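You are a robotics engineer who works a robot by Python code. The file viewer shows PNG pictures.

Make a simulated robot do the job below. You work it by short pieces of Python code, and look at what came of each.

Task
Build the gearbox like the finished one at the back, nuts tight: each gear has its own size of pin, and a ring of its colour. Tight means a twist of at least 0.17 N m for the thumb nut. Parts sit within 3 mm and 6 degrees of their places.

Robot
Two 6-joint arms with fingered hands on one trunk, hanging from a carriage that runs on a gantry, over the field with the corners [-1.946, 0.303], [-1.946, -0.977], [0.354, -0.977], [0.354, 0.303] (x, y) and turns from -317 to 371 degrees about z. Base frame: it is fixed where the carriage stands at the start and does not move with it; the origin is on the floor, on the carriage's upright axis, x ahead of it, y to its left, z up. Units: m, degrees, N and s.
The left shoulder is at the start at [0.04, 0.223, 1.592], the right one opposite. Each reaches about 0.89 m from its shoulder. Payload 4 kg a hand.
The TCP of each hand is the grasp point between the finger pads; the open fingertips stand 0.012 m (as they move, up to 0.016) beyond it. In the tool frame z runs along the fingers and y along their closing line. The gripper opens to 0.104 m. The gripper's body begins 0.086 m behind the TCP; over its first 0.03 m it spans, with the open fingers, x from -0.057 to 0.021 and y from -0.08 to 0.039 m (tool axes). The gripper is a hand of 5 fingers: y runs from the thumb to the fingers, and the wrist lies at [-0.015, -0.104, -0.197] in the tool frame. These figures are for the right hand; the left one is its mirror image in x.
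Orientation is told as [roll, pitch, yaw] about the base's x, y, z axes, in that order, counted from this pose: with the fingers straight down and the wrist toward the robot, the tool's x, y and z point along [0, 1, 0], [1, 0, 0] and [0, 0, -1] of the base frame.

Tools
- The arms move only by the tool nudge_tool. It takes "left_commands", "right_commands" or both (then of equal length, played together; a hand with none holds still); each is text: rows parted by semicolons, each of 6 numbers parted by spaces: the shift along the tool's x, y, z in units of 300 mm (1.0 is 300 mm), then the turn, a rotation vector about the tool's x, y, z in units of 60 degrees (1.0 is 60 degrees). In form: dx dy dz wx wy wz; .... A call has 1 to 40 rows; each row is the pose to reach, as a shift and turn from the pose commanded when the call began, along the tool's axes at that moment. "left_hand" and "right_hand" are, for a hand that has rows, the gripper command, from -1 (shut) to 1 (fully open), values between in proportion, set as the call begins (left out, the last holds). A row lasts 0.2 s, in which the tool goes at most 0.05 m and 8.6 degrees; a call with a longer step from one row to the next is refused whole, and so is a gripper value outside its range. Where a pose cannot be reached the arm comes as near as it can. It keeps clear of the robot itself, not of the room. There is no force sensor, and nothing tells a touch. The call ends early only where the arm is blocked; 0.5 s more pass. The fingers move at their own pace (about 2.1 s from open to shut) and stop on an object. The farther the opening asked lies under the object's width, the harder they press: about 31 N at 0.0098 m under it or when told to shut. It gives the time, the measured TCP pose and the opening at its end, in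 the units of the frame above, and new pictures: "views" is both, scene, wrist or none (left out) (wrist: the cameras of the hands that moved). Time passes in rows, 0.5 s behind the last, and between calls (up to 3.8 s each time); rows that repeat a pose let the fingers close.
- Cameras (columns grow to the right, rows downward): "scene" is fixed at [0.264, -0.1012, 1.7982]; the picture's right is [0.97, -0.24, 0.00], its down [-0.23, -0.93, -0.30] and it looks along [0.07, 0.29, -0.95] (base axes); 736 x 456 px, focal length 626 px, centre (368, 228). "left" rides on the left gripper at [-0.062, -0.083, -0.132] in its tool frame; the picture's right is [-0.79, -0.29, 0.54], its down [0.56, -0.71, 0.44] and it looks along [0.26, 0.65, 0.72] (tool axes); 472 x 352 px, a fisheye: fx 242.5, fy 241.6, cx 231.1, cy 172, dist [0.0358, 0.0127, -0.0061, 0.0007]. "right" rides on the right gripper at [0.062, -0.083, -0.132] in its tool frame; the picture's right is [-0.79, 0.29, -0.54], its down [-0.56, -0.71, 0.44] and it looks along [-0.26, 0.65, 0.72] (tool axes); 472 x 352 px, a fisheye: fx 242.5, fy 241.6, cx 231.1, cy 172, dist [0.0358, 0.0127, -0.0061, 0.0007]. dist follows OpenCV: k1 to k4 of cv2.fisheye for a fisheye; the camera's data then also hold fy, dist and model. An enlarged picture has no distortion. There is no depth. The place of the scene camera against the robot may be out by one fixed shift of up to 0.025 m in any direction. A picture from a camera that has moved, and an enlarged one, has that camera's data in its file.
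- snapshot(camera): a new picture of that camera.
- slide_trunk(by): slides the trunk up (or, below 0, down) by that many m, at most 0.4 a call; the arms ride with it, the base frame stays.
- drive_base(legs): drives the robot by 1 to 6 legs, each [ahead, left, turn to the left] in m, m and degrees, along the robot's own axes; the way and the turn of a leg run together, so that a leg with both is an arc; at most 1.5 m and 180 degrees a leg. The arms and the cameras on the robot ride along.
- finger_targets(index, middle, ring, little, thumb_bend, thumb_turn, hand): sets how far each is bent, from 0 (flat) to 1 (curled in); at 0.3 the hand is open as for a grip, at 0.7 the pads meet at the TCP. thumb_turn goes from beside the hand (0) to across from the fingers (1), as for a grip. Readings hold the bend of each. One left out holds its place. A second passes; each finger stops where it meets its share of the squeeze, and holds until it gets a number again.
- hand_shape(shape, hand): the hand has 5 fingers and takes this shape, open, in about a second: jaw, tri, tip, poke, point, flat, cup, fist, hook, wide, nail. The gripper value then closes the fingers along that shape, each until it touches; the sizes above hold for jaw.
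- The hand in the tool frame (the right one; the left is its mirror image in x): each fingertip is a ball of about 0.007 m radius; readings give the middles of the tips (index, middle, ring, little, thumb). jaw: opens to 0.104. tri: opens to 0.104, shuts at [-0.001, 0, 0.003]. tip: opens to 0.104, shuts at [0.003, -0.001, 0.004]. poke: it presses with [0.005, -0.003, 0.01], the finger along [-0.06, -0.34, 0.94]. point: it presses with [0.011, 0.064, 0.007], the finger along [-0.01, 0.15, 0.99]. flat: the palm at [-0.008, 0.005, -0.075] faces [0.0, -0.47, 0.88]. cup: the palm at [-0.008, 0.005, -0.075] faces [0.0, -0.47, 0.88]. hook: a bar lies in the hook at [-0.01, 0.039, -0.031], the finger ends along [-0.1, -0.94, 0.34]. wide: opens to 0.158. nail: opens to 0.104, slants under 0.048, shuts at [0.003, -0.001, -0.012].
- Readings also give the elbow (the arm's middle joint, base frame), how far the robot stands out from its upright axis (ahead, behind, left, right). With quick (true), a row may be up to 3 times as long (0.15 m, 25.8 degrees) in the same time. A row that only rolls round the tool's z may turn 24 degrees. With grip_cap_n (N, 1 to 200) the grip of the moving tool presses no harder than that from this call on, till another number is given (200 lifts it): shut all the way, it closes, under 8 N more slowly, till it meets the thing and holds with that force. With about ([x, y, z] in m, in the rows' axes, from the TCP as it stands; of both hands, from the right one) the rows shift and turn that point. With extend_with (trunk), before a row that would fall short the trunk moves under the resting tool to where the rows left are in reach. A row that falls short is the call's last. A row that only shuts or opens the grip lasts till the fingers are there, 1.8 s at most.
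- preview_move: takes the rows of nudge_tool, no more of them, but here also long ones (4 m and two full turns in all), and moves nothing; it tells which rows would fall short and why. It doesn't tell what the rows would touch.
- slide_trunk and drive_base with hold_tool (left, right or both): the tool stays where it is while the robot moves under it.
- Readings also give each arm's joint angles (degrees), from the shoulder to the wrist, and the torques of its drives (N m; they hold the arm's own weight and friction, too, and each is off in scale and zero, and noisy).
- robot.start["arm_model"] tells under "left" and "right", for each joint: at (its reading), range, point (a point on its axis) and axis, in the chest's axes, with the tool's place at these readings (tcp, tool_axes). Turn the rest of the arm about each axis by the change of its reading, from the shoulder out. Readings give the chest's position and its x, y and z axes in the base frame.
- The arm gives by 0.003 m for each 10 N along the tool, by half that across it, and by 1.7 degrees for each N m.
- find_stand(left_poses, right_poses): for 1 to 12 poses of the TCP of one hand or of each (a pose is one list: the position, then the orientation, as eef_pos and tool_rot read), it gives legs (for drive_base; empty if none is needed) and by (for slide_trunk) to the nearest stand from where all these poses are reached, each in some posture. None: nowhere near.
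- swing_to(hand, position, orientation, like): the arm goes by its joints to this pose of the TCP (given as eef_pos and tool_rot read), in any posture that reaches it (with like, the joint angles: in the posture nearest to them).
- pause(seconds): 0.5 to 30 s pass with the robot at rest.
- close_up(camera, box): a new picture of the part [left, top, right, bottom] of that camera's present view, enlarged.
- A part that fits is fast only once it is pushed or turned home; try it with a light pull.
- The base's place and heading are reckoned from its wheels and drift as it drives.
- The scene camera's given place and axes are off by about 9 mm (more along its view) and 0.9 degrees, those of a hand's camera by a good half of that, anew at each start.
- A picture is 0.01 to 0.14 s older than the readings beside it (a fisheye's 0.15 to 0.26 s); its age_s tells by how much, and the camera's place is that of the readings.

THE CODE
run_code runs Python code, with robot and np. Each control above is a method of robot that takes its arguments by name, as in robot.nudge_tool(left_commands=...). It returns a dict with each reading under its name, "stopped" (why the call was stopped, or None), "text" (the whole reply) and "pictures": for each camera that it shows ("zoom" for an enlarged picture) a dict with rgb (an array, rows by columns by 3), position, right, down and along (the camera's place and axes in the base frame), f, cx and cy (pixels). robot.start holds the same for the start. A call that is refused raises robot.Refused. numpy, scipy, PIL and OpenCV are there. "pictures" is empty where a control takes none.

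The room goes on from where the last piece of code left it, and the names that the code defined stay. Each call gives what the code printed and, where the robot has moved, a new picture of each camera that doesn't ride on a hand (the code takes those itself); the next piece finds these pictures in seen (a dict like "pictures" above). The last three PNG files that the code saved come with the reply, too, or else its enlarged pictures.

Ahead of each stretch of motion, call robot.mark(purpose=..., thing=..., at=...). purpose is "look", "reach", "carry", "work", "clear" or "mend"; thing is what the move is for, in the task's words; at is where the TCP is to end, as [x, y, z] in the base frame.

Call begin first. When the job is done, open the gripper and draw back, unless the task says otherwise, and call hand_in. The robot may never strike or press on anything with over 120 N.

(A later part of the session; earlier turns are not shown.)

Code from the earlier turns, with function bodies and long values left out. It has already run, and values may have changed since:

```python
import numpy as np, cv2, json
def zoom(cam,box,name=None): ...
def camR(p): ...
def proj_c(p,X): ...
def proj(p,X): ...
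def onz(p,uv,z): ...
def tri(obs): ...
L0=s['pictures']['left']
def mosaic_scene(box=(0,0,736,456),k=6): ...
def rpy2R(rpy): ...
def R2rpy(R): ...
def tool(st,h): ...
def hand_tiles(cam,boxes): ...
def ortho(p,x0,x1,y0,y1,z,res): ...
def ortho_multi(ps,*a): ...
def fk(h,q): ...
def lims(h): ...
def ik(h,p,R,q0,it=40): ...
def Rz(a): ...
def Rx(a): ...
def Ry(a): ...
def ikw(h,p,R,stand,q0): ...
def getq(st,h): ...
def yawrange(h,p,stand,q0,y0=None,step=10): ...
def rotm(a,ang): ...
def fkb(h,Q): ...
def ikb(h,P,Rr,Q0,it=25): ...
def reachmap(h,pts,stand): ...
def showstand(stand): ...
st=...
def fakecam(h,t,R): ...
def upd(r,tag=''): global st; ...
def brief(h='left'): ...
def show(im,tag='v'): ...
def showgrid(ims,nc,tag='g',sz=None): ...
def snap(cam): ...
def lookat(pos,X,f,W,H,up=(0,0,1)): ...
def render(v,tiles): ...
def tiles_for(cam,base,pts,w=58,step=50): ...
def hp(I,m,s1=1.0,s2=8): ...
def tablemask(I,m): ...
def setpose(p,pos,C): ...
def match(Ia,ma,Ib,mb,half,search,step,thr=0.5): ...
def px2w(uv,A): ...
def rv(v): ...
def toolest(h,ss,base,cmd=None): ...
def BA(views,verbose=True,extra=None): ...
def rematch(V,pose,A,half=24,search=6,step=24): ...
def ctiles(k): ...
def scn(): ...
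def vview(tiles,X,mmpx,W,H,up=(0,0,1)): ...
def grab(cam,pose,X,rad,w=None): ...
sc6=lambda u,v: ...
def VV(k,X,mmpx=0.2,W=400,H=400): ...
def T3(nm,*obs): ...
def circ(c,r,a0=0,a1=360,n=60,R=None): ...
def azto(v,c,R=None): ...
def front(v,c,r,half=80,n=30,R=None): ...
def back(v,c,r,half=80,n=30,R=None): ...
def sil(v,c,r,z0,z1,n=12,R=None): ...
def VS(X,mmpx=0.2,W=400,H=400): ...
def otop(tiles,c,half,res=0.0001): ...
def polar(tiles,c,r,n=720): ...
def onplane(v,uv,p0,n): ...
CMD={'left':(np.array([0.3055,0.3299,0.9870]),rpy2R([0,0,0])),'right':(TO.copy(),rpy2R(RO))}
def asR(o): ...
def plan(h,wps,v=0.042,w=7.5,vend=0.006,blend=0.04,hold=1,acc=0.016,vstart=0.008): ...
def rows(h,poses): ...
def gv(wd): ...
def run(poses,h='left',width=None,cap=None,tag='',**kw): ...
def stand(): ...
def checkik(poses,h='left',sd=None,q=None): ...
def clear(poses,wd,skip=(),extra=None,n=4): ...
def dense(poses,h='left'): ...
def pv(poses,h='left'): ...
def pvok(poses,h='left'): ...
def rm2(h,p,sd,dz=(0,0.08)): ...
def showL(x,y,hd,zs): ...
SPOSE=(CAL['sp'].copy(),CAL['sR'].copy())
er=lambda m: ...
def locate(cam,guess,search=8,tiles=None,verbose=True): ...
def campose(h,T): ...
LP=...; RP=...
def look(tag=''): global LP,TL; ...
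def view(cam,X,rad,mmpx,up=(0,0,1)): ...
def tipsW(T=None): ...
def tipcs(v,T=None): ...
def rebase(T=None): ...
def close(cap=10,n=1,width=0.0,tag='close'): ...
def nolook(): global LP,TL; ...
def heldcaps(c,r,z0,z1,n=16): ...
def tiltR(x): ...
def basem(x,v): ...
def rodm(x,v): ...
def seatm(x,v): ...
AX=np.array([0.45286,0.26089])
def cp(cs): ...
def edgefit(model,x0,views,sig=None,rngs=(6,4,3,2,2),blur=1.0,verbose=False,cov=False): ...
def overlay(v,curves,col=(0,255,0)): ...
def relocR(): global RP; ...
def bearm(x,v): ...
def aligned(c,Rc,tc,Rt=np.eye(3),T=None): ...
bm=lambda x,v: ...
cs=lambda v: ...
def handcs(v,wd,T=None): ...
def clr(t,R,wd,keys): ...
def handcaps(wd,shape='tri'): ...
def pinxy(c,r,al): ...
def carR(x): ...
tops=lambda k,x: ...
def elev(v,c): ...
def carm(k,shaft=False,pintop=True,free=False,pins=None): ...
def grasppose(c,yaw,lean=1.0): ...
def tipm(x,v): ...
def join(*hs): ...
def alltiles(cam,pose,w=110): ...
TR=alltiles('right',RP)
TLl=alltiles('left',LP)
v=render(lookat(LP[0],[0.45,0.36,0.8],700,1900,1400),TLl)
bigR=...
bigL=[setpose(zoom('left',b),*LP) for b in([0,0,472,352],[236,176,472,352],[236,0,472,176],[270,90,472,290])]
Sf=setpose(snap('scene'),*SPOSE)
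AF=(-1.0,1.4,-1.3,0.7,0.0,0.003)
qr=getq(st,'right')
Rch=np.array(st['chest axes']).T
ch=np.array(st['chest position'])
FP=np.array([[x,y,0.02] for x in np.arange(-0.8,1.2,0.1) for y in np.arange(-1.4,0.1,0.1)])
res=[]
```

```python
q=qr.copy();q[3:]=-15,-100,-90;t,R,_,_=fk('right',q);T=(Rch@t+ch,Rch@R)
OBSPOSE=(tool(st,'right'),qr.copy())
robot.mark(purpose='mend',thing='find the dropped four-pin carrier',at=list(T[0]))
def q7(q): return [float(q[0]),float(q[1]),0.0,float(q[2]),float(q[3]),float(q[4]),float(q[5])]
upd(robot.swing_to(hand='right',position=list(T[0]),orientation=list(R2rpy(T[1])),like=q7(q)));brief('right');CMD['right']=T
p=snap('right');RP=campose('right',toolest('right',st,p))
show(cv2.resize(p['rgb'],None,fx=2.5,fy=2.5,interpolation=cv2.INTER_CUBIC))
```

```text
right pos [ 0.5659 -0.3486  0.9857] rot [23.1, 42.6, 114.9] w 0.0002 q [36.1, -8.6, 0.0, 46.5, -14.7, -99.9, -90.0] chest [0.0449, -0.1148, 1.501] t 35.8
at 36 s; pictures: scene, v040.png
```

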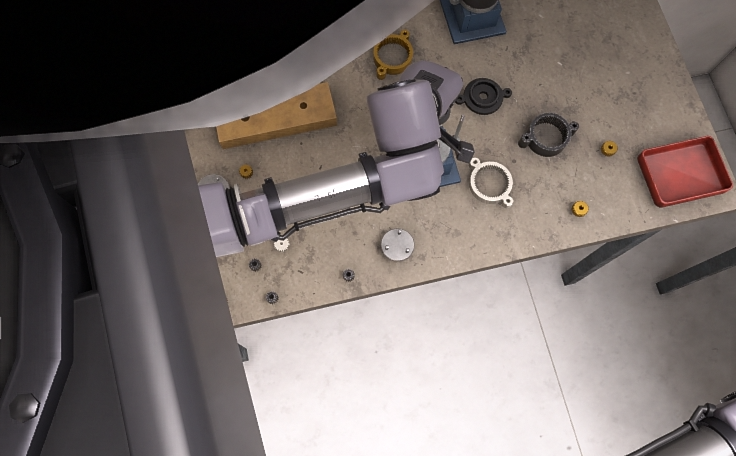

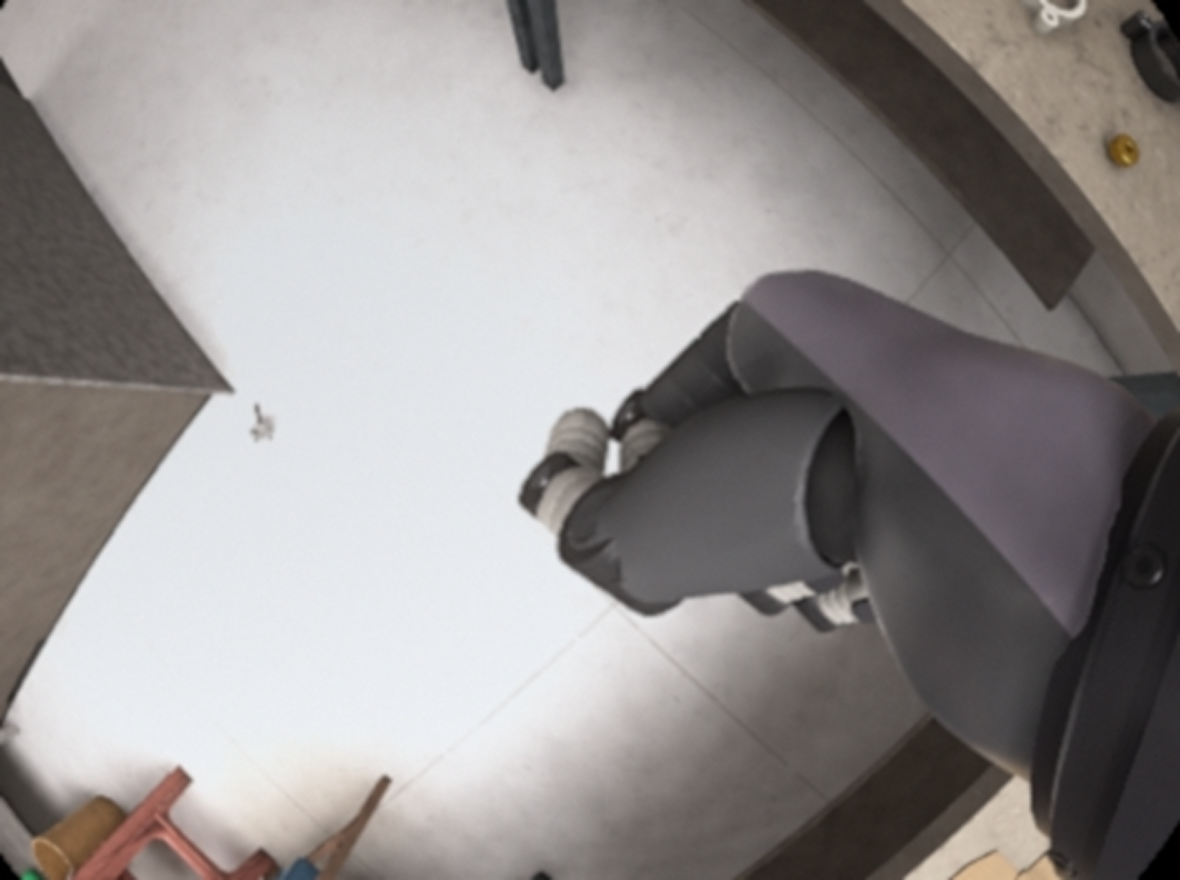

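```python
pc=setpose(L0,*RP);Xf=onz(pc,(262/2.5,425/2.5),0.025);print(Xf, 'corner',onz(pc,(235/2.5,390/2.5),0))
v=view('right',Xf,0.12,0.3)
TR=alltiles('right',RP)
AF=(-1.2,1.2,-1.9,0.5,0.0,0.003)
showgrid([v['rgb'],ortho_multi(TR,*AF)[0]],2)
v=render(lookat(RP[0],[-0.3,-0.8,0.3],600,1500,1300),TR);show(v['rgb'])
```

```text
[ 0.0537 -0.8268  0.025 ] corner [-0.0614 -0.8351  0.    ]
at 36 s; pictures: g041.png, v042.png
```

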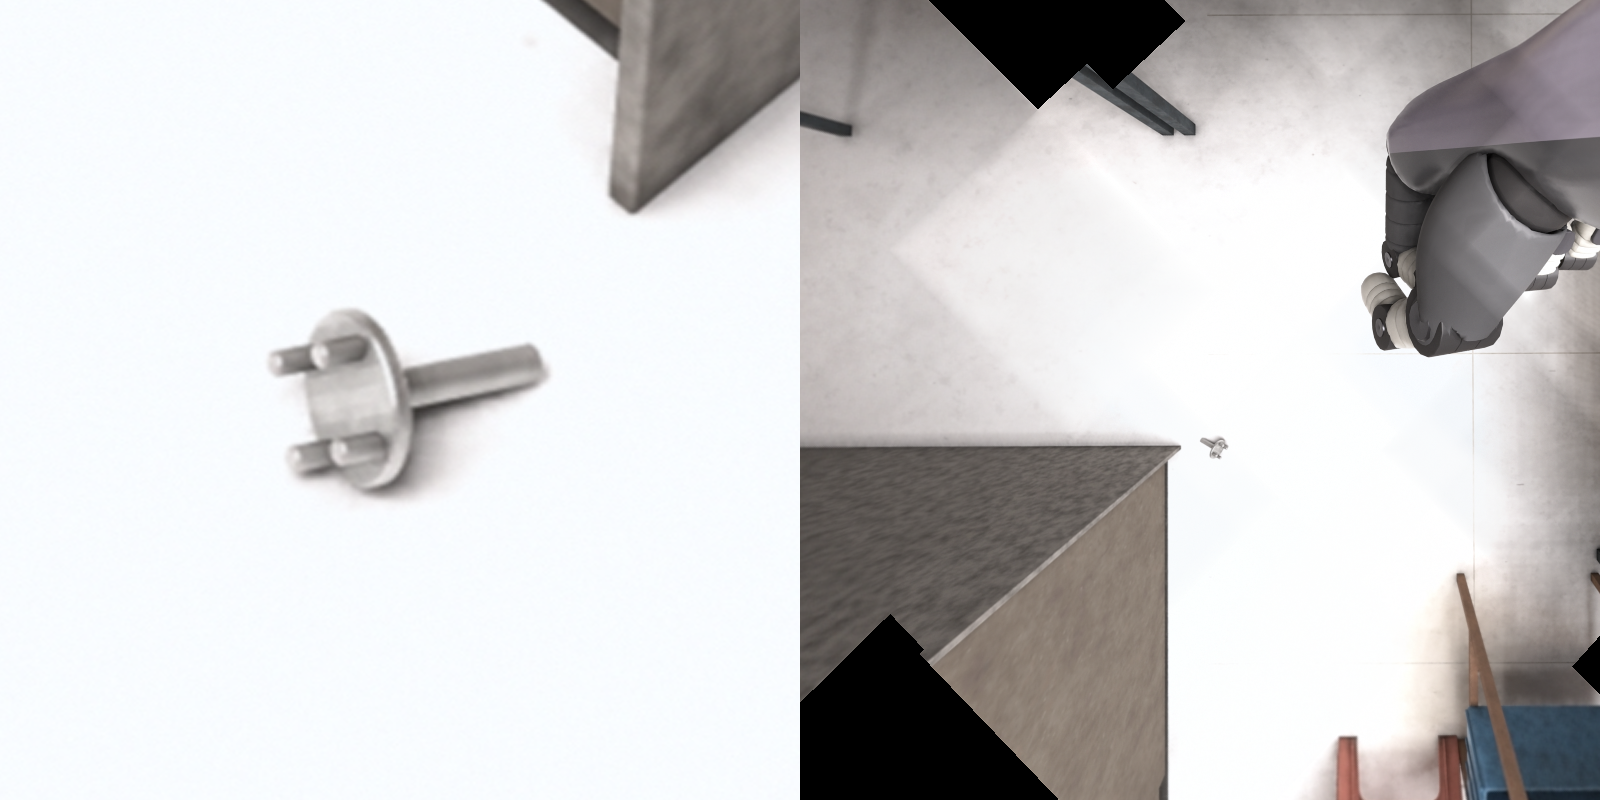

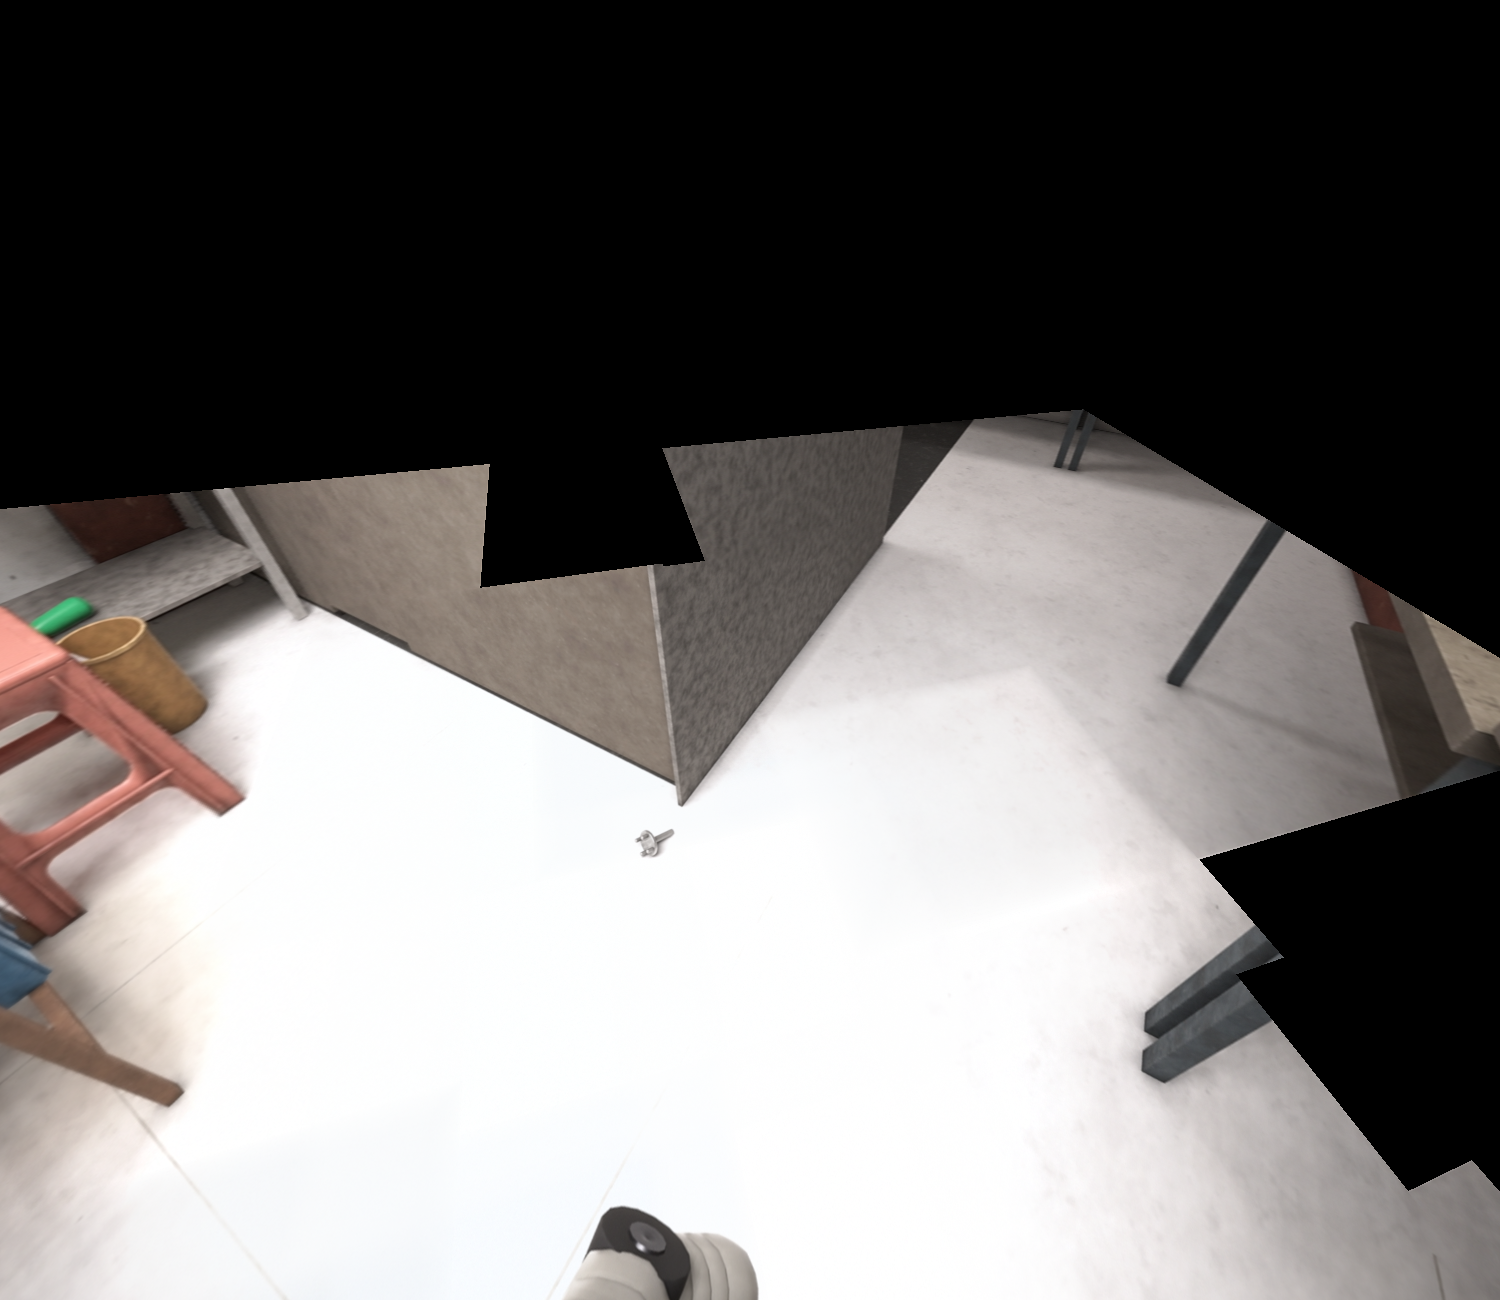

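```python
INC=np.degrees(np.arctan2(21,60.0))
def lying(x):
    """x: disc-top centre x,y (mm), azimuth the pins point to, spin -> centre, R (z along the pins)"""
    R=Rz(x[2])@Ry(90-INC)@Rz(x[3]);z=R[:,2];h=0.027*np.cos(np.radians(INC))+0.005*z[2]
    return np.array([x[0]/1e3,x[1]/1e3,h]),R
def anycar(c,R,v):
    z=R[:,2];up=(v['position']-c)@z>0
    cs=[back(v,c-z*(0.001 if up else 0.005),0.027,85,30,R),front(v,c-z*(0.005 if up else 0.001),0.027,85,30,R)]+sil(v,c,0.006,-0.064,-0.022,25,R)
    for i in range(4):
        p=c+R@Rz(90*i)@[0.0205,0,0];cs+=sil(v,p,0.004,0.003,0.014,6,R)+[circ(p+z*0.0157,0.0027,n=8,R=R)]
    return cs
v=view('right',Xf,0.06,0.15)
tp=onz(v,(400+(541-400)*2,400+(364-400)*2),0.0057);cc=onz(v,(400+(354-400)*2,400+(397-400)*2),0.027);print(tp,cc,np.linalg.norm(tp-cc))
az=np.degrees(np.arctan2(*(cc-tp)[1::-1]))
fm=lambda x,v:anycar(*lying(x),v)
best=None
xl=edgefit(fm,[cc[0]*1e3,cc[1]*1e3,az,45],[v],sig=[10,10,10,20],rngs=(20,14,10,8,6,4),blur=2,verbose=True)
show(overlay(v,fm(xl,v)))
cF,RF=lying(xl);Gs=cF-RF[:,2]*(0.006+0.022);print(cF,Gs,RF[:,2])
def floorR(zax,inc,lean):
    d=-zax;dn=np.array([0,0,-1.]);n=dn-d*(dn@d);n/=np.linalg.norm(n)   # straight onto the shaft
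    R=np.stack([-d,np.cross(n,-d),n],1)
    R=rv(-d*np.radians(lean))@R
    return R@Ry(inc)
for inc in(0,6):
  for lean in(-25,-15,0):
    R=floorR(RF[:,2],inc,lean);wr=Gs+R@[-0.015,-0.104,-0.2]
    print(inc,lean,R2rpy(R).round(),'shaft in tool',(R.T@-RF[:,2]).round(2),'wrist',wr.round(3),'knuckle',(Gs+R@[-0.057,0.03,-0.085]).round(3))
```

```text
[ 0.0052 -0.8149  0.0057] [ 0.0638 -0.8362  0.027 ] 0.06592176898263356
fit [  65.81 -836.49  -18.17   36.74] sd [0.04 0.03 0.06 0.19] rms 0.54 used [0.69]
[ 0.0658 -0.8365  0.0271] [ 0.0407 -0.8282  0.0179] [ 0.8968 -0.2944  0.3304]
0 -25 [  21.  -24. -117.] shaft in tool [-1. -0.  0.] wrist [ 0.04  -0.64   0.143] knuckle [-0.036 -0.794  0.084]
0 -15 [  20.  -14. -113.] shaft in tool [-1.  0.  0.] wrist [ 0.023 -0.662  0.17 ] knuckle [-0.041 -0.809  0.084]
0 0 [  19.    0. -108.] shaft in tool [-1.  0.  0.] wrist [-0.003 -0.704  0.202] knuckle [-0.046 -0.831  0.079]
6 -25 [  27.  -24. -117.] shaft in tool [-0.99 -0.   -0.1 ] wrist [ 0.022 -0.635  0.133] knuckle [-0.043 -0.795  0.075]
6 -15 [  26.  -14. -113.] shaft in tool [-0.99  0.   -0.1 ] wrist [ 0.004 -0.657  0.161] knuckle [-0.047 -0.809  0.075]
6 0 [  25.    0. -108.] shaft in tool [-0.99 -0.   -0.1 ] wrist [-0.021 -0.699  0.192] knuckle [-0.052 -0.829  0.07 ]
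at 36 s; pictures: v043.png
```

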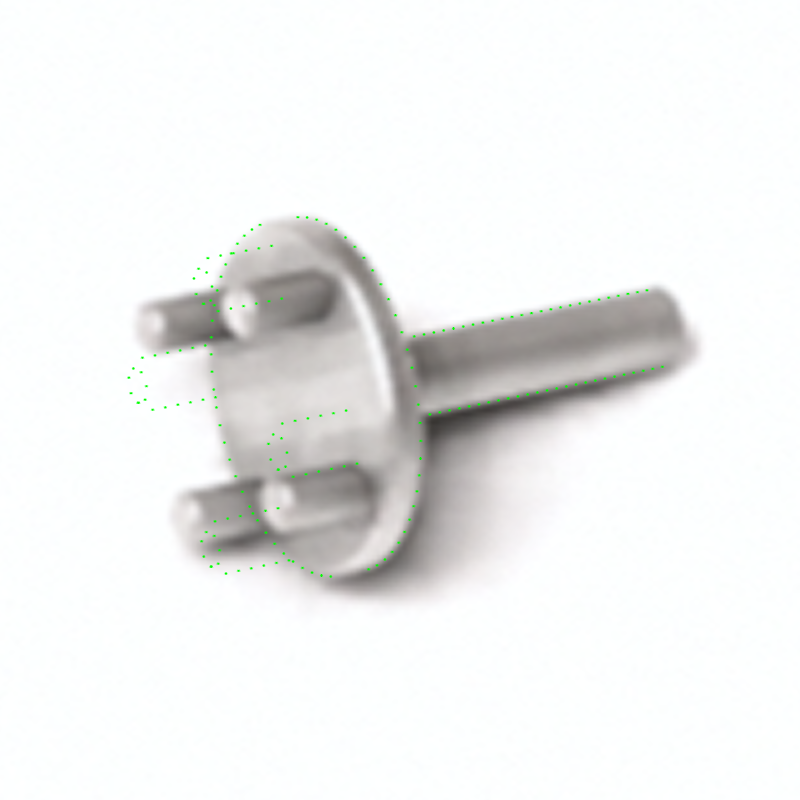

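```python
xl=edgefit(fm,[xl[0],xl[1],xl[2],12],[v],sig=[10,10,10,20],rngs=(20,14,10,8,6,4),blur=2,verbose=True);cF,RF=lying(xl)
print('arm reach',max(np.linalg.norm(fk('right',[0,0,e,0,0,0])[2][4]-fk('right',[0,0,e,0,0,0])[2][1]) for e in(2,10,20)))
out=[]
SD=[(x,y,hd) for x in(0.15,0.2,0.25,0.3,0.34) for y in np.arange(-0.7,-0.34,0.04) for hd in range(-150,-59,10)]
for lean in(0,-10,-20):
    R=floorR(RF[:,2],-6,lean);T=Gs-R@[0,0,0.003]
    P=np.array([Rz(hd).T@(T-[x,y,0.835]) for x,y,hd in SD]);Rr=np.array([Rz(hd).T@R for x,y,hd in SD])
    Q,e=ikb('right',P,Rr,np.tile([10,5,40,0,-20,0.],(len(SD),1)),50)
    for sd,q,ee in zip(SD,Q,e):
        if ee<1e-3 and q[1]>-3 and q[2]>12 and abs(q[4])>15: out.append((lean,sd,q.round()))
print(len(out))
for o in out[::max(1,len(out)//40)]: print(o)
```

```text
fit [  65.83 -836.6   -18.29   10.77] sd [0.03 0.02 0.04 0.11] rms 0.59 used [0.91]
arm reach 0.6587424294695434
120
(0, (0.25, np.float64(-0.6599999999999999), -70), array([-30.,  -2.,  58.,  57.,  17., -19.]))
(0, (0.3, np.float64(-0.7), -80), array([-28.,   0.,  48.,  22.,  19.,  10.]))
(0, (0.3, np.float64(-0.6599999999999999), -60), array([-32.,   1.,  49.,  49.,  25.,   1.]))
(0, (0.34, np.float64(-0.7), -130), array([ -2.,  -1.,  46.,  63., -25., -71.]))
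(0, (0.34, np.float64(-0.7), -90), array([ -24.,   15.,   48.,  158.,  -16., -122.]))
(0, (0.34, np.float64(-0.7), -60), array([-29.,   1.,  31.,  32.,  37.,  21.]))
(0, (0.34, np.float64(-0.6599999999999999), -80), array([-24.,   4.,  46.,  17.,  18.,  18.]))
(0, (0.34, np.float64(-0.6199999999999999), -120), array([  3.,  -1.,  40.,  64., -18., -65.]))
(0, (0.34, np.float64(-0.5799999999999998), -120), array([ 16.,  -1.,  21.,  85., -17., -86.]))
(-10, (0.15, np.float64(-0.4199999999999997), -60), array([ -3.,   0.,  41.,  82.,  27., -37.]))
(-10, (0.2, np.float64(-0.4999999999999998), -70), array([-11.,  -3.,  47.,  66.,  23., -30.]))
(-10, (0.2, np.float64(-0.4199999999999997), -60), array([ -7.,   4.,  43.,  82.,  24., -33.]))
(-10, (0.25, np.float64(-0.7), -120), array([ -13.,    1.,   46.,  126.,  -22., -125.]))
(-10, (0.25, np.float64(-0.6199999999999999), -120), array([  -1.,   -2.,   34.,  129.,  -20., -131.]))
(-10, (0.25, np.float64(-0.5399999999999998), -70), array([-17.,  -1.,  48.,  56.,  24., -17.]))
(-10, (0.25, np.float64(-0.4999999999999998), -70), array([-13.,   1.,  47.,  62.,  22., -22.]))
(-10, (0.25, np.float64(-0.45999999999999974), -70), array([ -7.,   3.,  42.,  65.,  20., -24.]))
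(-10, (0.25, np.float64(-0.4199999999999997), -60), array([ -8.,   7.,  42.,  76.,  23., -24.]))
(-10, (0.3, np.float64(-0.7), -130), array([  -5.,    1.,   43.,  102.,  -25., -108.]))
(-10, (0.3, np.float64(-0.7), -100), array([-16.,  -2.,  31.,  -3.,  33.,  17.]))
(-10, (0.3, np.float64(-0.7), -70), array([-20.,  -3.,  19.,  28.,  50.,  15.]))
(-10, (0.3, np.float64(-0.6599999999999999), -110), array([ -10.,    6.,   41.,  142.,  -22., -129.]))
(-10, (0.3, np.float64(-0.6599999999999999), -80), array([-21.,  -1.,  36.,  24.,  34.,   8.]))
(-10, (0.3, np.float64(-0.6199999999999999), -120), array([   2.,    1.,   32.,  123.,  -21., -122.]))
(-10, (0.3, np.float64(-0.6199999999999999), -80), array([-19.,  -0.,  40.,  27.,  29.,   5.]))
(-10, (0.3, np.float64(-0.5799999999999998), -110), array([   5.,    4.,   23.,  147.,  -24., -137.]))
(-10, (0.3, np.float64(-0.5799999999999998), -70), array([-20.,   2.,  43.,  43.,  29.,  -1.]))
(-10, (0.3, np.float64(-0.5399999999999998), -80), array([-11.,   1.,  39.,  34.,  22.,  -1.]))
(-10, (0.3, np.float64(-0.4999999999999998), -80), array([-5.,  2., 34., 34., 21., -1.]))
(-10, (0.3, np.float64(-0.45999999999999974), -70), array([-6.,  6., 36., 50., 21., -7.]))
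(-10, (0.34, np.float64(-0.7), -130), array([   0.,    4.,   37.,  105.,  -28., -109.]))
(-10, (0.34, np.float64(-0.7), -100), array([-14.,   2.,  27.,  -5.,  35.,  22.]))
(-10, (0.34, np.float64(-0.6599999999999999), -120), array([  -1.,    6.,   37.,  118.,  -24., -114.]))
(-10, (0.34, np.float64(-0.6599999999999999), -90), array([-15.,   2.,  30.,   8.,  33.,  18.]))
(-10, (0.34, np.float64(-0.6199999999999999), -110), array([  -1.,    8.,   33.,  138.,  -23., -124.]))
(-10, (0.34, np.float64(-0.6199999999999999), -80), array([-17.,   3.,  34.,  22.,  32.,  13.]))
(-10, (0.34, np.float64(-0.5799999999999998), -90), array([-7.,  2., 28.,  9., 27., 16.]))
(-10, (0.34, np.float64(-0.5799999999999998), -60), array([-20.,   4.,  30.,  42.,  38.,  13.]))
(-10, (0.34, np.float64(-0.5399999999999998), -70), array([-15.,   6.,  35.,  38.,  28.,   7.]))
(-10, (0.34, np.float64(-0.4999999999999998), -70), array([-10.,   7.,  32.,  38.,  26.,   8.]))
at 36 s; pictures: none, as the robot has not moved
```

```python
def sideR(phi,inc=6):
    z=np.array([np.cos(np.radians(phi)),np.sin(np.radians(phi)),0]);x=np.array([0,0,1.]);return np.stack([x,np.cross(z,x),z],1)@Ry(-inc)
print(sideR(90).T@[0,0,-1],sideR(90)[:,2],floorR(RF[:,2],-6,-10).T@-RF[:,2])
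SD=[(x,y,hd,z) for x in(0.0,0.05,0.1,0.2) for y in(-0.1,-0.15,-0.2,-0.3) for hd in range(10,91,10) for z in(1.3,1.38,1.45)]
for phi in(70,90,110):
    ok=np.ones(len(SD),bool)
    for zz in(0.895,0.98):
        T=np.r_[AX,zz];R=sideR(phi)
        P=np.array([Rz(hd).T@(T-[x,y,z]) for x,y,hd,z in SD]);Rr=np.array([Rz(hd).T@R for x,y,hd,z in SD])
        Q,e=ikb('right',P,Rr,np.tile([0,0,80,30,30,60.],(len(SD),1)),50)
        ok&=(e<1e-3)&(Q[:,1]>-7)&(Q[:,2]>25)&(np.abs(Q[:,4])>15)&(np.abs(Q[:,5])<160)
    print(phi,ok.sum())
    for i in sorted(np.where(ok)[0],key=lambda i:SD[i][2])[:8]: print('  ',SD[i],Q[i].round())
```

```text
[-0.9945  0.      0.1045] [ 0.      0.9945 -0.1045] [-0.9945  0.      0.1045]
70 58
   (0.0, -0.1, 70, 1.3) [-15.   2. 125. 121.  45. -38.]
   (0.0, -0.1, 70, 1.38) [-15.  -2. 112. 105.  38. -21.]
   (0.0, -0.1, 70, 1.45) [-12.  -4.  96.  86.  37.  -1.]
   (0.0, -0.15, 70, 1.3) [ -8.  -3. 118. 119.  43. -41.]
   (0.0, -0.15, 70, 1.38) [ -8.  -5. 105. 103.  38. -22.]
   (0.0, -0.1, 80, 1.3) [-22.  15. 130. 120.  61. -26.]
   (0.0, -0.1, 80, 1.38) [-22.   8. 116. 108.  52. -13.]
   (0.0, -0.1, 80, 1.45) [-18.   4. 101.  94.  48.   1.]
90 92
   (0.0, -0.1, 70, 1.3) [-19.  25. 125. 142.  36. -34.]
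   (0.0, -0.1, 70, 1.38) [-19.  16. 113. 124.  25. -22.]
   (0.0, -0.1, 70, 1.45) [-16.   8.  99.  92.  18.   3.]
   (0.0, -0.15, 70, 1.3) [-11.  19. 119. 146.  34. -43.]
   (0.0, -0.15, 70, 1.38) [-11.  12. 106. 127.  23. -29.]
   (0.0, -0.15, 70, 1.45) [-8.  5. 93. 94. 17. -1.]
   (0.0, -0.2, 70, 1.3) [ -3.  13. 111. 147.  31. -50.]
   (0.0, -0.2, 70, 1.38) [ -3.   8.  99. 128.  21. -33.]
110 76
   (0.0, -0.1, 50, 1.38) [  0.  -2.  75. -70.  24. 151.]
   (0.0, -0.1, 50, 1.45) [  4.  -3.  60. -50.  29. 127.]
   (0.0, -0.15, 50, 1.38) [  7.  -6.  67. -70.  23. 147.]
   (0.0, -0.1, 60, 1.3) [ -9.   4. 115.  33. -24.  59.]
   (0.0, -0.1, 60, 1.38) [ -7.   6.  84. -52.  16. 142.]
   (0.0, -0.1, 60, 1.45) [ -4.   3.  70. -34.  23. 120.]
   (0.0, -0.15, 60, 1.3) [ -1.  -1. 109.  31. -25.  56.]
   (0.0, -0.15, 60, 1.38) [ -0.   2.  77. -56.  16. 142.]
at 36 s; pictures: none, as the robot has not moved
```

```python
FS=(0.28,-0.50,-70,0.835)
Rf=floorR(RF[:,2],-6,-10);Tf=Gs-Rf@[0,0,0.003];Th=Tf-0.09*Rf[:,2]+[0.04,0.02,0]
qg,e=ikw('right',Tf,Rf,FS,[-12,4,42,55,23,-14]);print(qg,e)
qh,e=ikw('right',Th,Rf,FS,qg);print(qh,e,Th)
t,R,_,_=fk('right',qh);Rch=np.array(st['chest axes']).T;ch=np.array([0.0447,-0.1143,1.5015]);T=(Rch@t+ch,Rch@R);print(T[0],R2rpy(T[1]))
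rebase()
p0=CMD['left'][0]
ps=plan('left',[([p0[0],p0[1],1.03],50),([0.34,0.17,1.06],-60)],hold=0,vend=0.015,w=8.3,v=0.045);checkik(ps);clear(dense(ps),0.0);print(pv(ps))
robot.mark(purpose='mend',thing='fetch the four-pin carrier from the floor',at=list(Tf))
run(ps,width=0.03,tag='left up')
upd(robot.hand_shape(shape='tri',hand='right'))
upd(robot.swing_to(hand='right',position=list(T[0]),orientation=list(R2rpy(T[1])),like=q7(qh)));brief('right');print(st['stands out'])
show(cv2.resize(snap('right')['rgb'],None,fx=2,fy=2,interpolation=cv2.INTER_CUBIC))
```

```text
[-12.7657   3.3577  44.2713  56.6103  21.6971 -14.7533] 4.642210721766801e-06
[-34.9377   7.614   86.3605 115.7627  20.3842 -72.4366] 4.2307472286858364e-06 [ 0.0659 -0.7864  0.1071]
[ 0.2616 -0.3986  0.7736] [ 13.5687  -9.4369 -37.5143]
ik: err 0.0000 margin 11.4 maxstep 7.4 min|j6| 66 end [-21.  35. 133.  57. -76. -40.]
clear: rodR 20.9(index), rodL 23.6(thumb), bearing 68.5(thumb), stack 73.5(thumb)
every row is in reach
left up rows 18 cmd [0.34 0.17 1.06] [  0.   0. -60.] read-cmd [2.3 0.9 0.4] [ 0.09  0.05 -0.2 ] w 0.0294 chest z 1.501 t 40.0
right pos [ 0.2615 -0.3993  0.7735] rot [13.5, -9.3, -37.4] w 0.0979 q [-34.8, 7.6, 0.0, 86.1, 115.6, 20.2, -72.3] chest [0.0449, -0.1148, 1.5014] t 44.5
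[0.383, 0.201, 0.495, 0.367]
at 45 s; pictures: scene, v044.png
```

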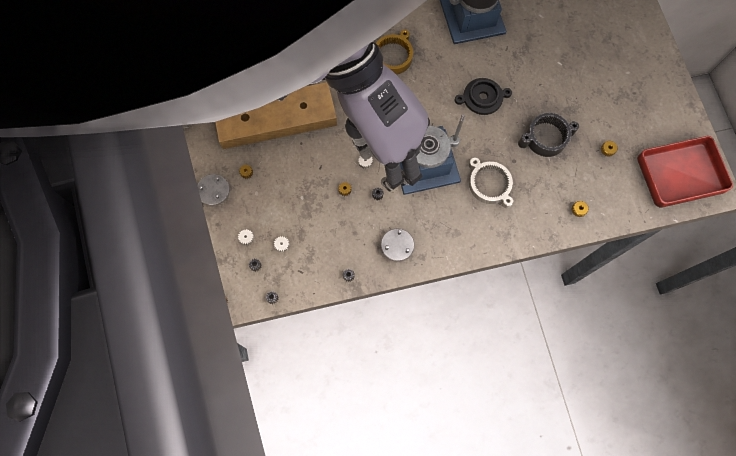

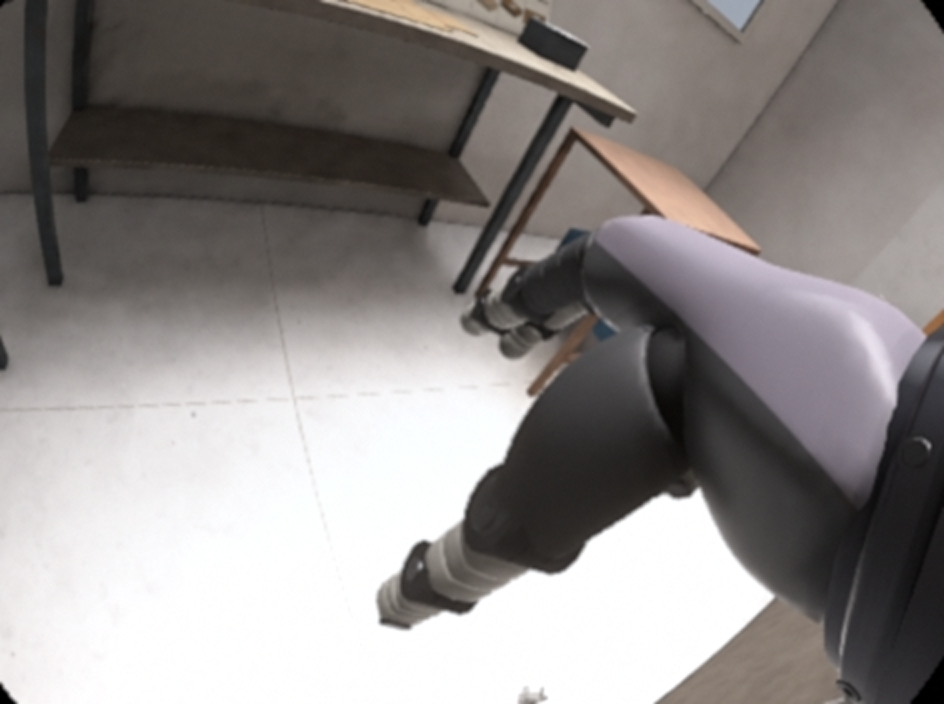

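```python
def here(): 
    c=st['chest position'];r=st['robot x, y, heading'];return ((c[0]+r[0])/2,(c[1]+r[1])/2,r[2])
def legs(wps,p=None):
    p=p or here();out=[]
    for w in wps:
        th=w[2]-p[2];d=Rz(-(p[2]+th/2))@[w[0]-p[0],w[1]-p[1],0]/np.sinc(np.radians(th/2)/np.pi);out.append([float(d[0]),float(d[1]),float(th)]);p=w
    return out
def resetcmd():
    for h in('left','right'): CMD[h]=toolest(h,st,snap(h))
lg=legs([(0.10,-0.36,-20),FS[:3]]);print(lg)
upd(robot.drive_base(legs=lg));brief();brief('right');print(st['robot x, y, heading'],st['stands out'],st['trunk travel left (down, up)'])
resetcmd();LP=campose('left',CMD['left']);RP=campose('right',CMD['right'])
showgrid([snap('left')['rgb'],snap('right')['rgb']],2,sz=(944,704))
```

```text
[[0.08885157741377532, -0.23563261948361164, -24.1], [0.23361681426736777, 0.029202101783421003, -50.0]]
left pos [ 0.6381 -0.701   1.0613] rot [0.0, 0.1, -133.9] w 0.0294 q [-20.4, 34.6, 0.0, 132.2, 57.3, -76.7, -40.6] chest [0.281, -0.496, 1.5011] t 48.7
right pos [ 0.0701 -0.7823  0.7739] rot [13.6, -9.3, -111.1] w 0.0979 q [-34.8, 7.6, 0.0, 86.2, 115.9, 20.2, -72.6] chest [0.281, -0.496, 1.5011] t 48.7
[0.2827, -0.4944, -69.6] [0.383, 0.201, 0.495, 0.367] [-0.675, 0.125]
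at 49 s; pictures: scene, g045.png
```

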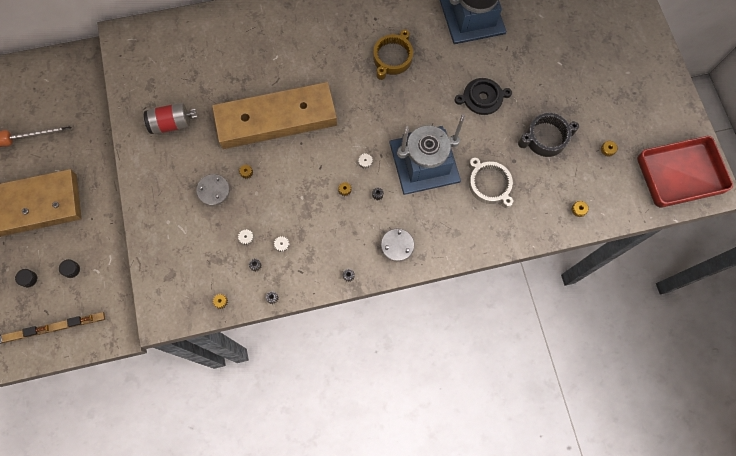

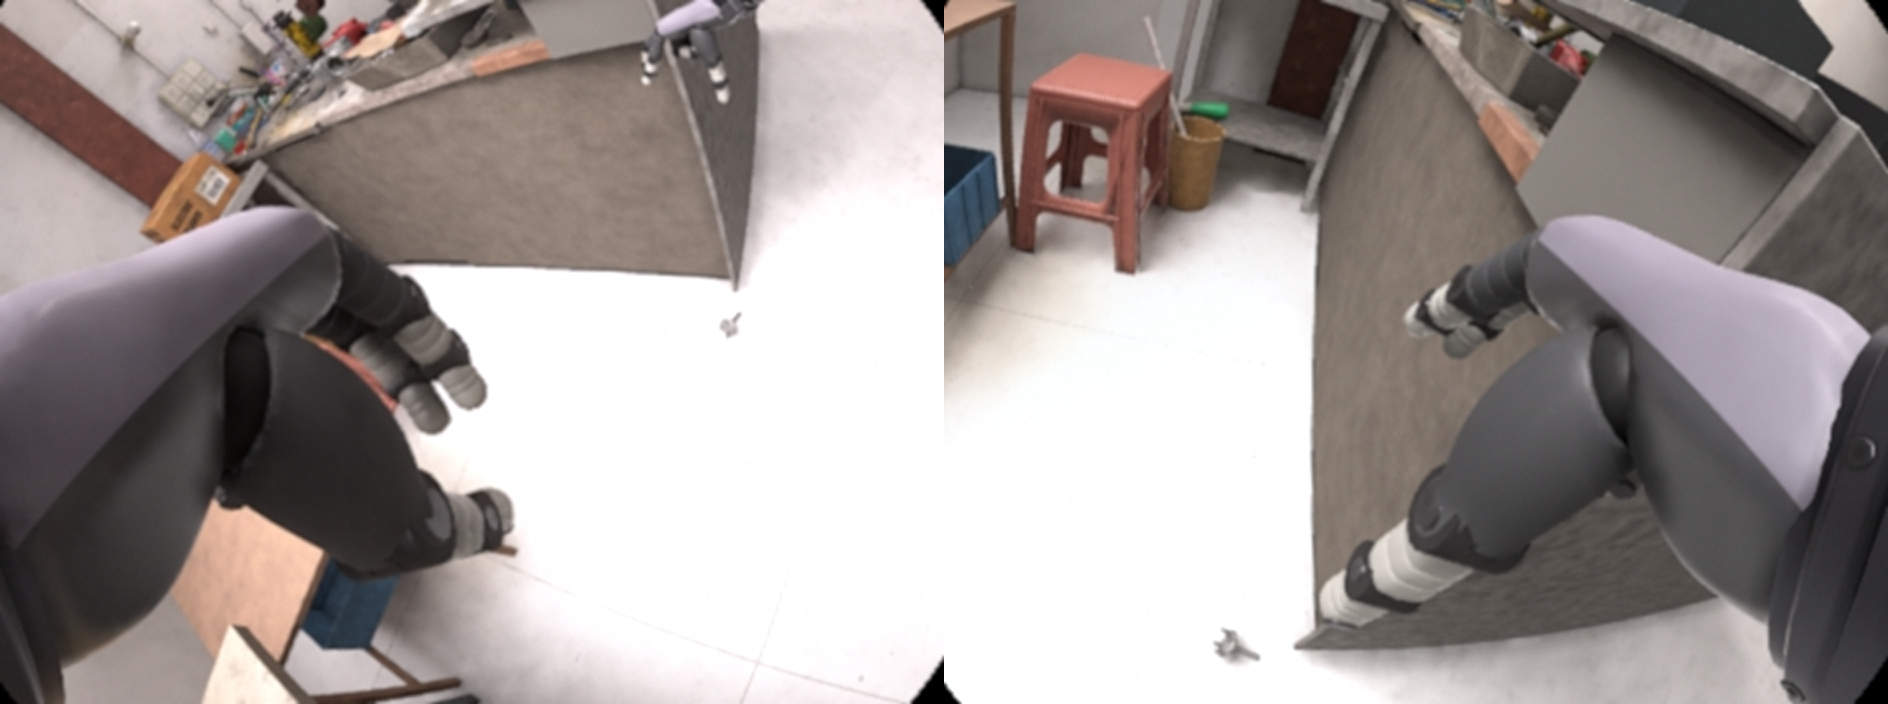

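```python
SM2=setpose(mosaic_scene((90,0,736,350)),*SPOSE)
pl=setpose(L0,*LP);pr=setpose(L0,*RP)
print('corner',tri([(pl,(735/2,290/2)),(pr,((1295-944)/2,647/2))]),'carrier',tri([(pl,(729/2,328/2)),(pr,((1228-944)/2,645/2))]))
print('panel edge',[onplane(pl,(u/2,v_/2),np.array([-0.061,0,0]),np.array([1.,0,0])).round(3) for u,v_ in((668,50),(700,130),(725,220))])
upd(robot.slide_trunk(by=-0.4));brief('right')
upd(robot.slide_trunk(by=-0.266));brief('right');print(st['trunk travel left (down, up)'])
resetcmd();LP=campose('left',CMD['left']);RP=campose('right',CMD['right'])
showgrid([snap('left')['rgb'],snap('right')['rgb']],2,sz=(944,704))
```

```text
corner (array([-0.0517, -0.8285,  0.0274]), array([0.0017, 0.0017])) carrier (array([ 0.0628, -0.826 ,  0.0263]), array([0.0017, 0.0017]))
panel edge [array([-0.061, -0.835,  0.756]), array([-0.061, -0.825,  0.576]), array([-0.061, -0.822,  0.311])]
right pos [ 0.0697 -0.7836  0.3723] rot [13.5, -9.3, -111.1] w 0.0979 q [-34.8, 7.6, 0.0, 86.1, 115.7, 20.2, -72.4] chest [0.2813, -0.496, 1.1025] t 54.1
right pos [ 0.0687 -0.785   0.1084] rot [13.6, -9.4, -111.1] w 0.0979 q [-34.6, 7.5, 0.0, 85.8, 115.2, 20.1, -72.1] chest [0.2811, -0.4961, 0.8369] t 58.0
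[-0.009, 0.791]
at 58 s; pictures: scene, g046.png
```

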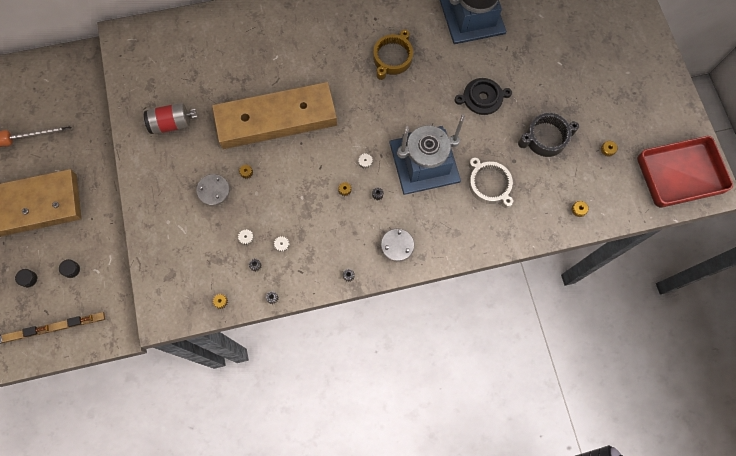

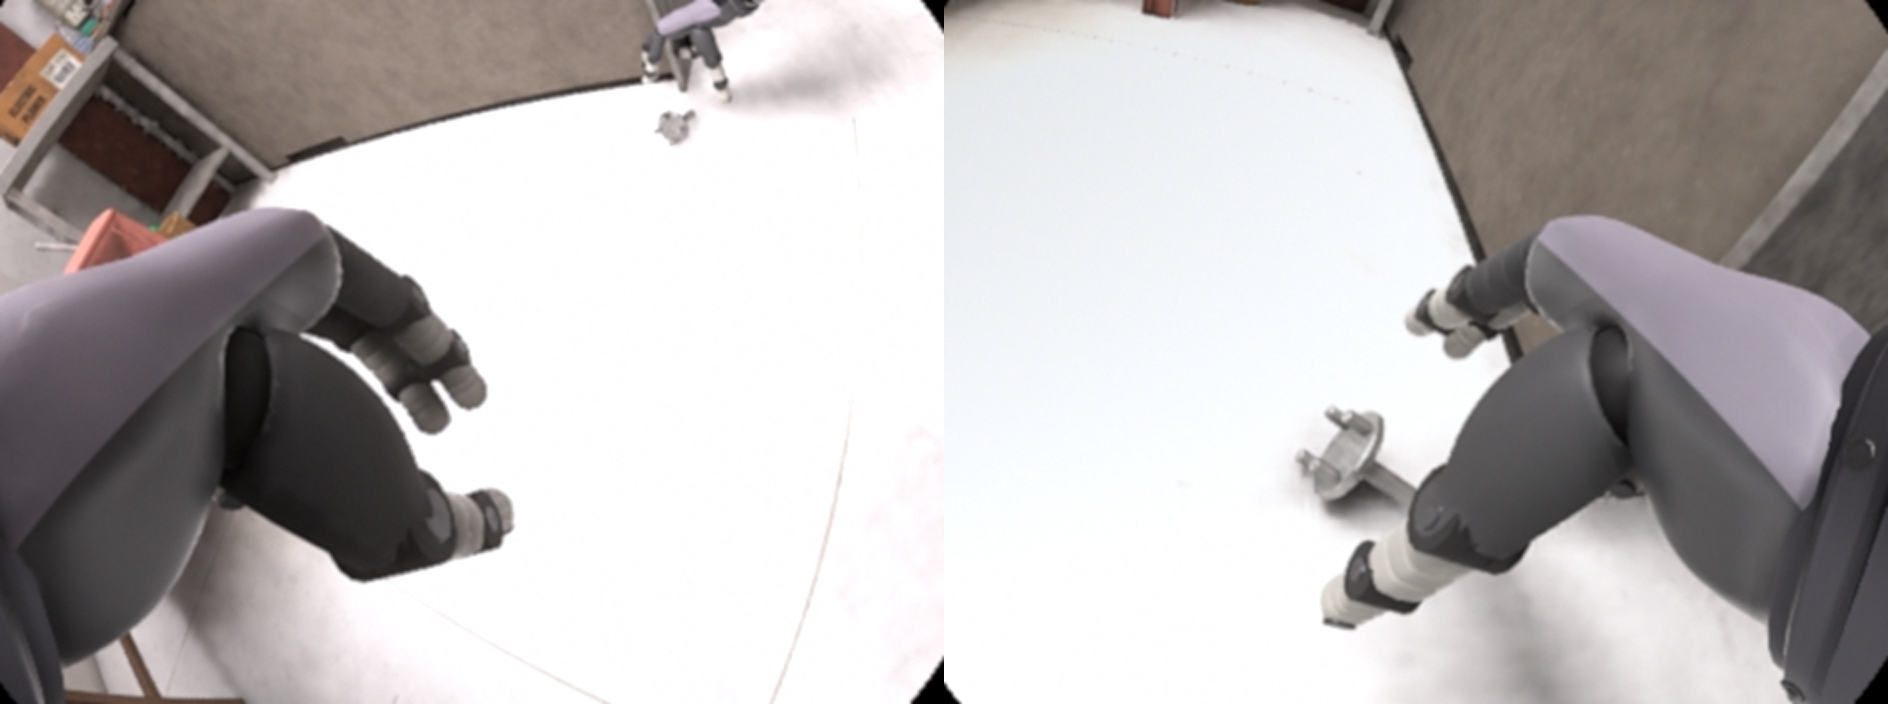

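```python
TRt=CMD['right']
def tipsR(T=None):
    T=T or TRt;return T[0]+np.array(st['right_fingertips'])@T[1].T
X=np.array([0.06,-0.828,0.025])
a=view('right',X,0.055,0.125);b=view('left',X+[0,0.02,0.05],0.1,0.25)
showgrid([overlay(a,anycar(cF,RF,a)),overlay(b,[circ(t,0.007,R=camR(b),n=30) for t in tipsR()[[0,1,4]]]+anycar(cF,RF,b))],2)
vt=[view('right',t,0.018,0.06) for t in tipsR()[[0,1,4]]]
showgrid([overlay(v,[circ(t,0.007,R=camR(v),n=40) for t in tipsR()[[0,1,4]]]) for v in vt],3);print(st['right_fingertips'])
```

```text
[[0.0117, 0.0557, 0.0048], [-0.0092, 0.0589, 0.0042], [-0.0259, -0.0072, -0.0544], [-0.0419, -0.0107, -0.0618], [-0.0003, -0.0591, 0.0022]]
at 58 s; pictures: g047.png, g048.png
```

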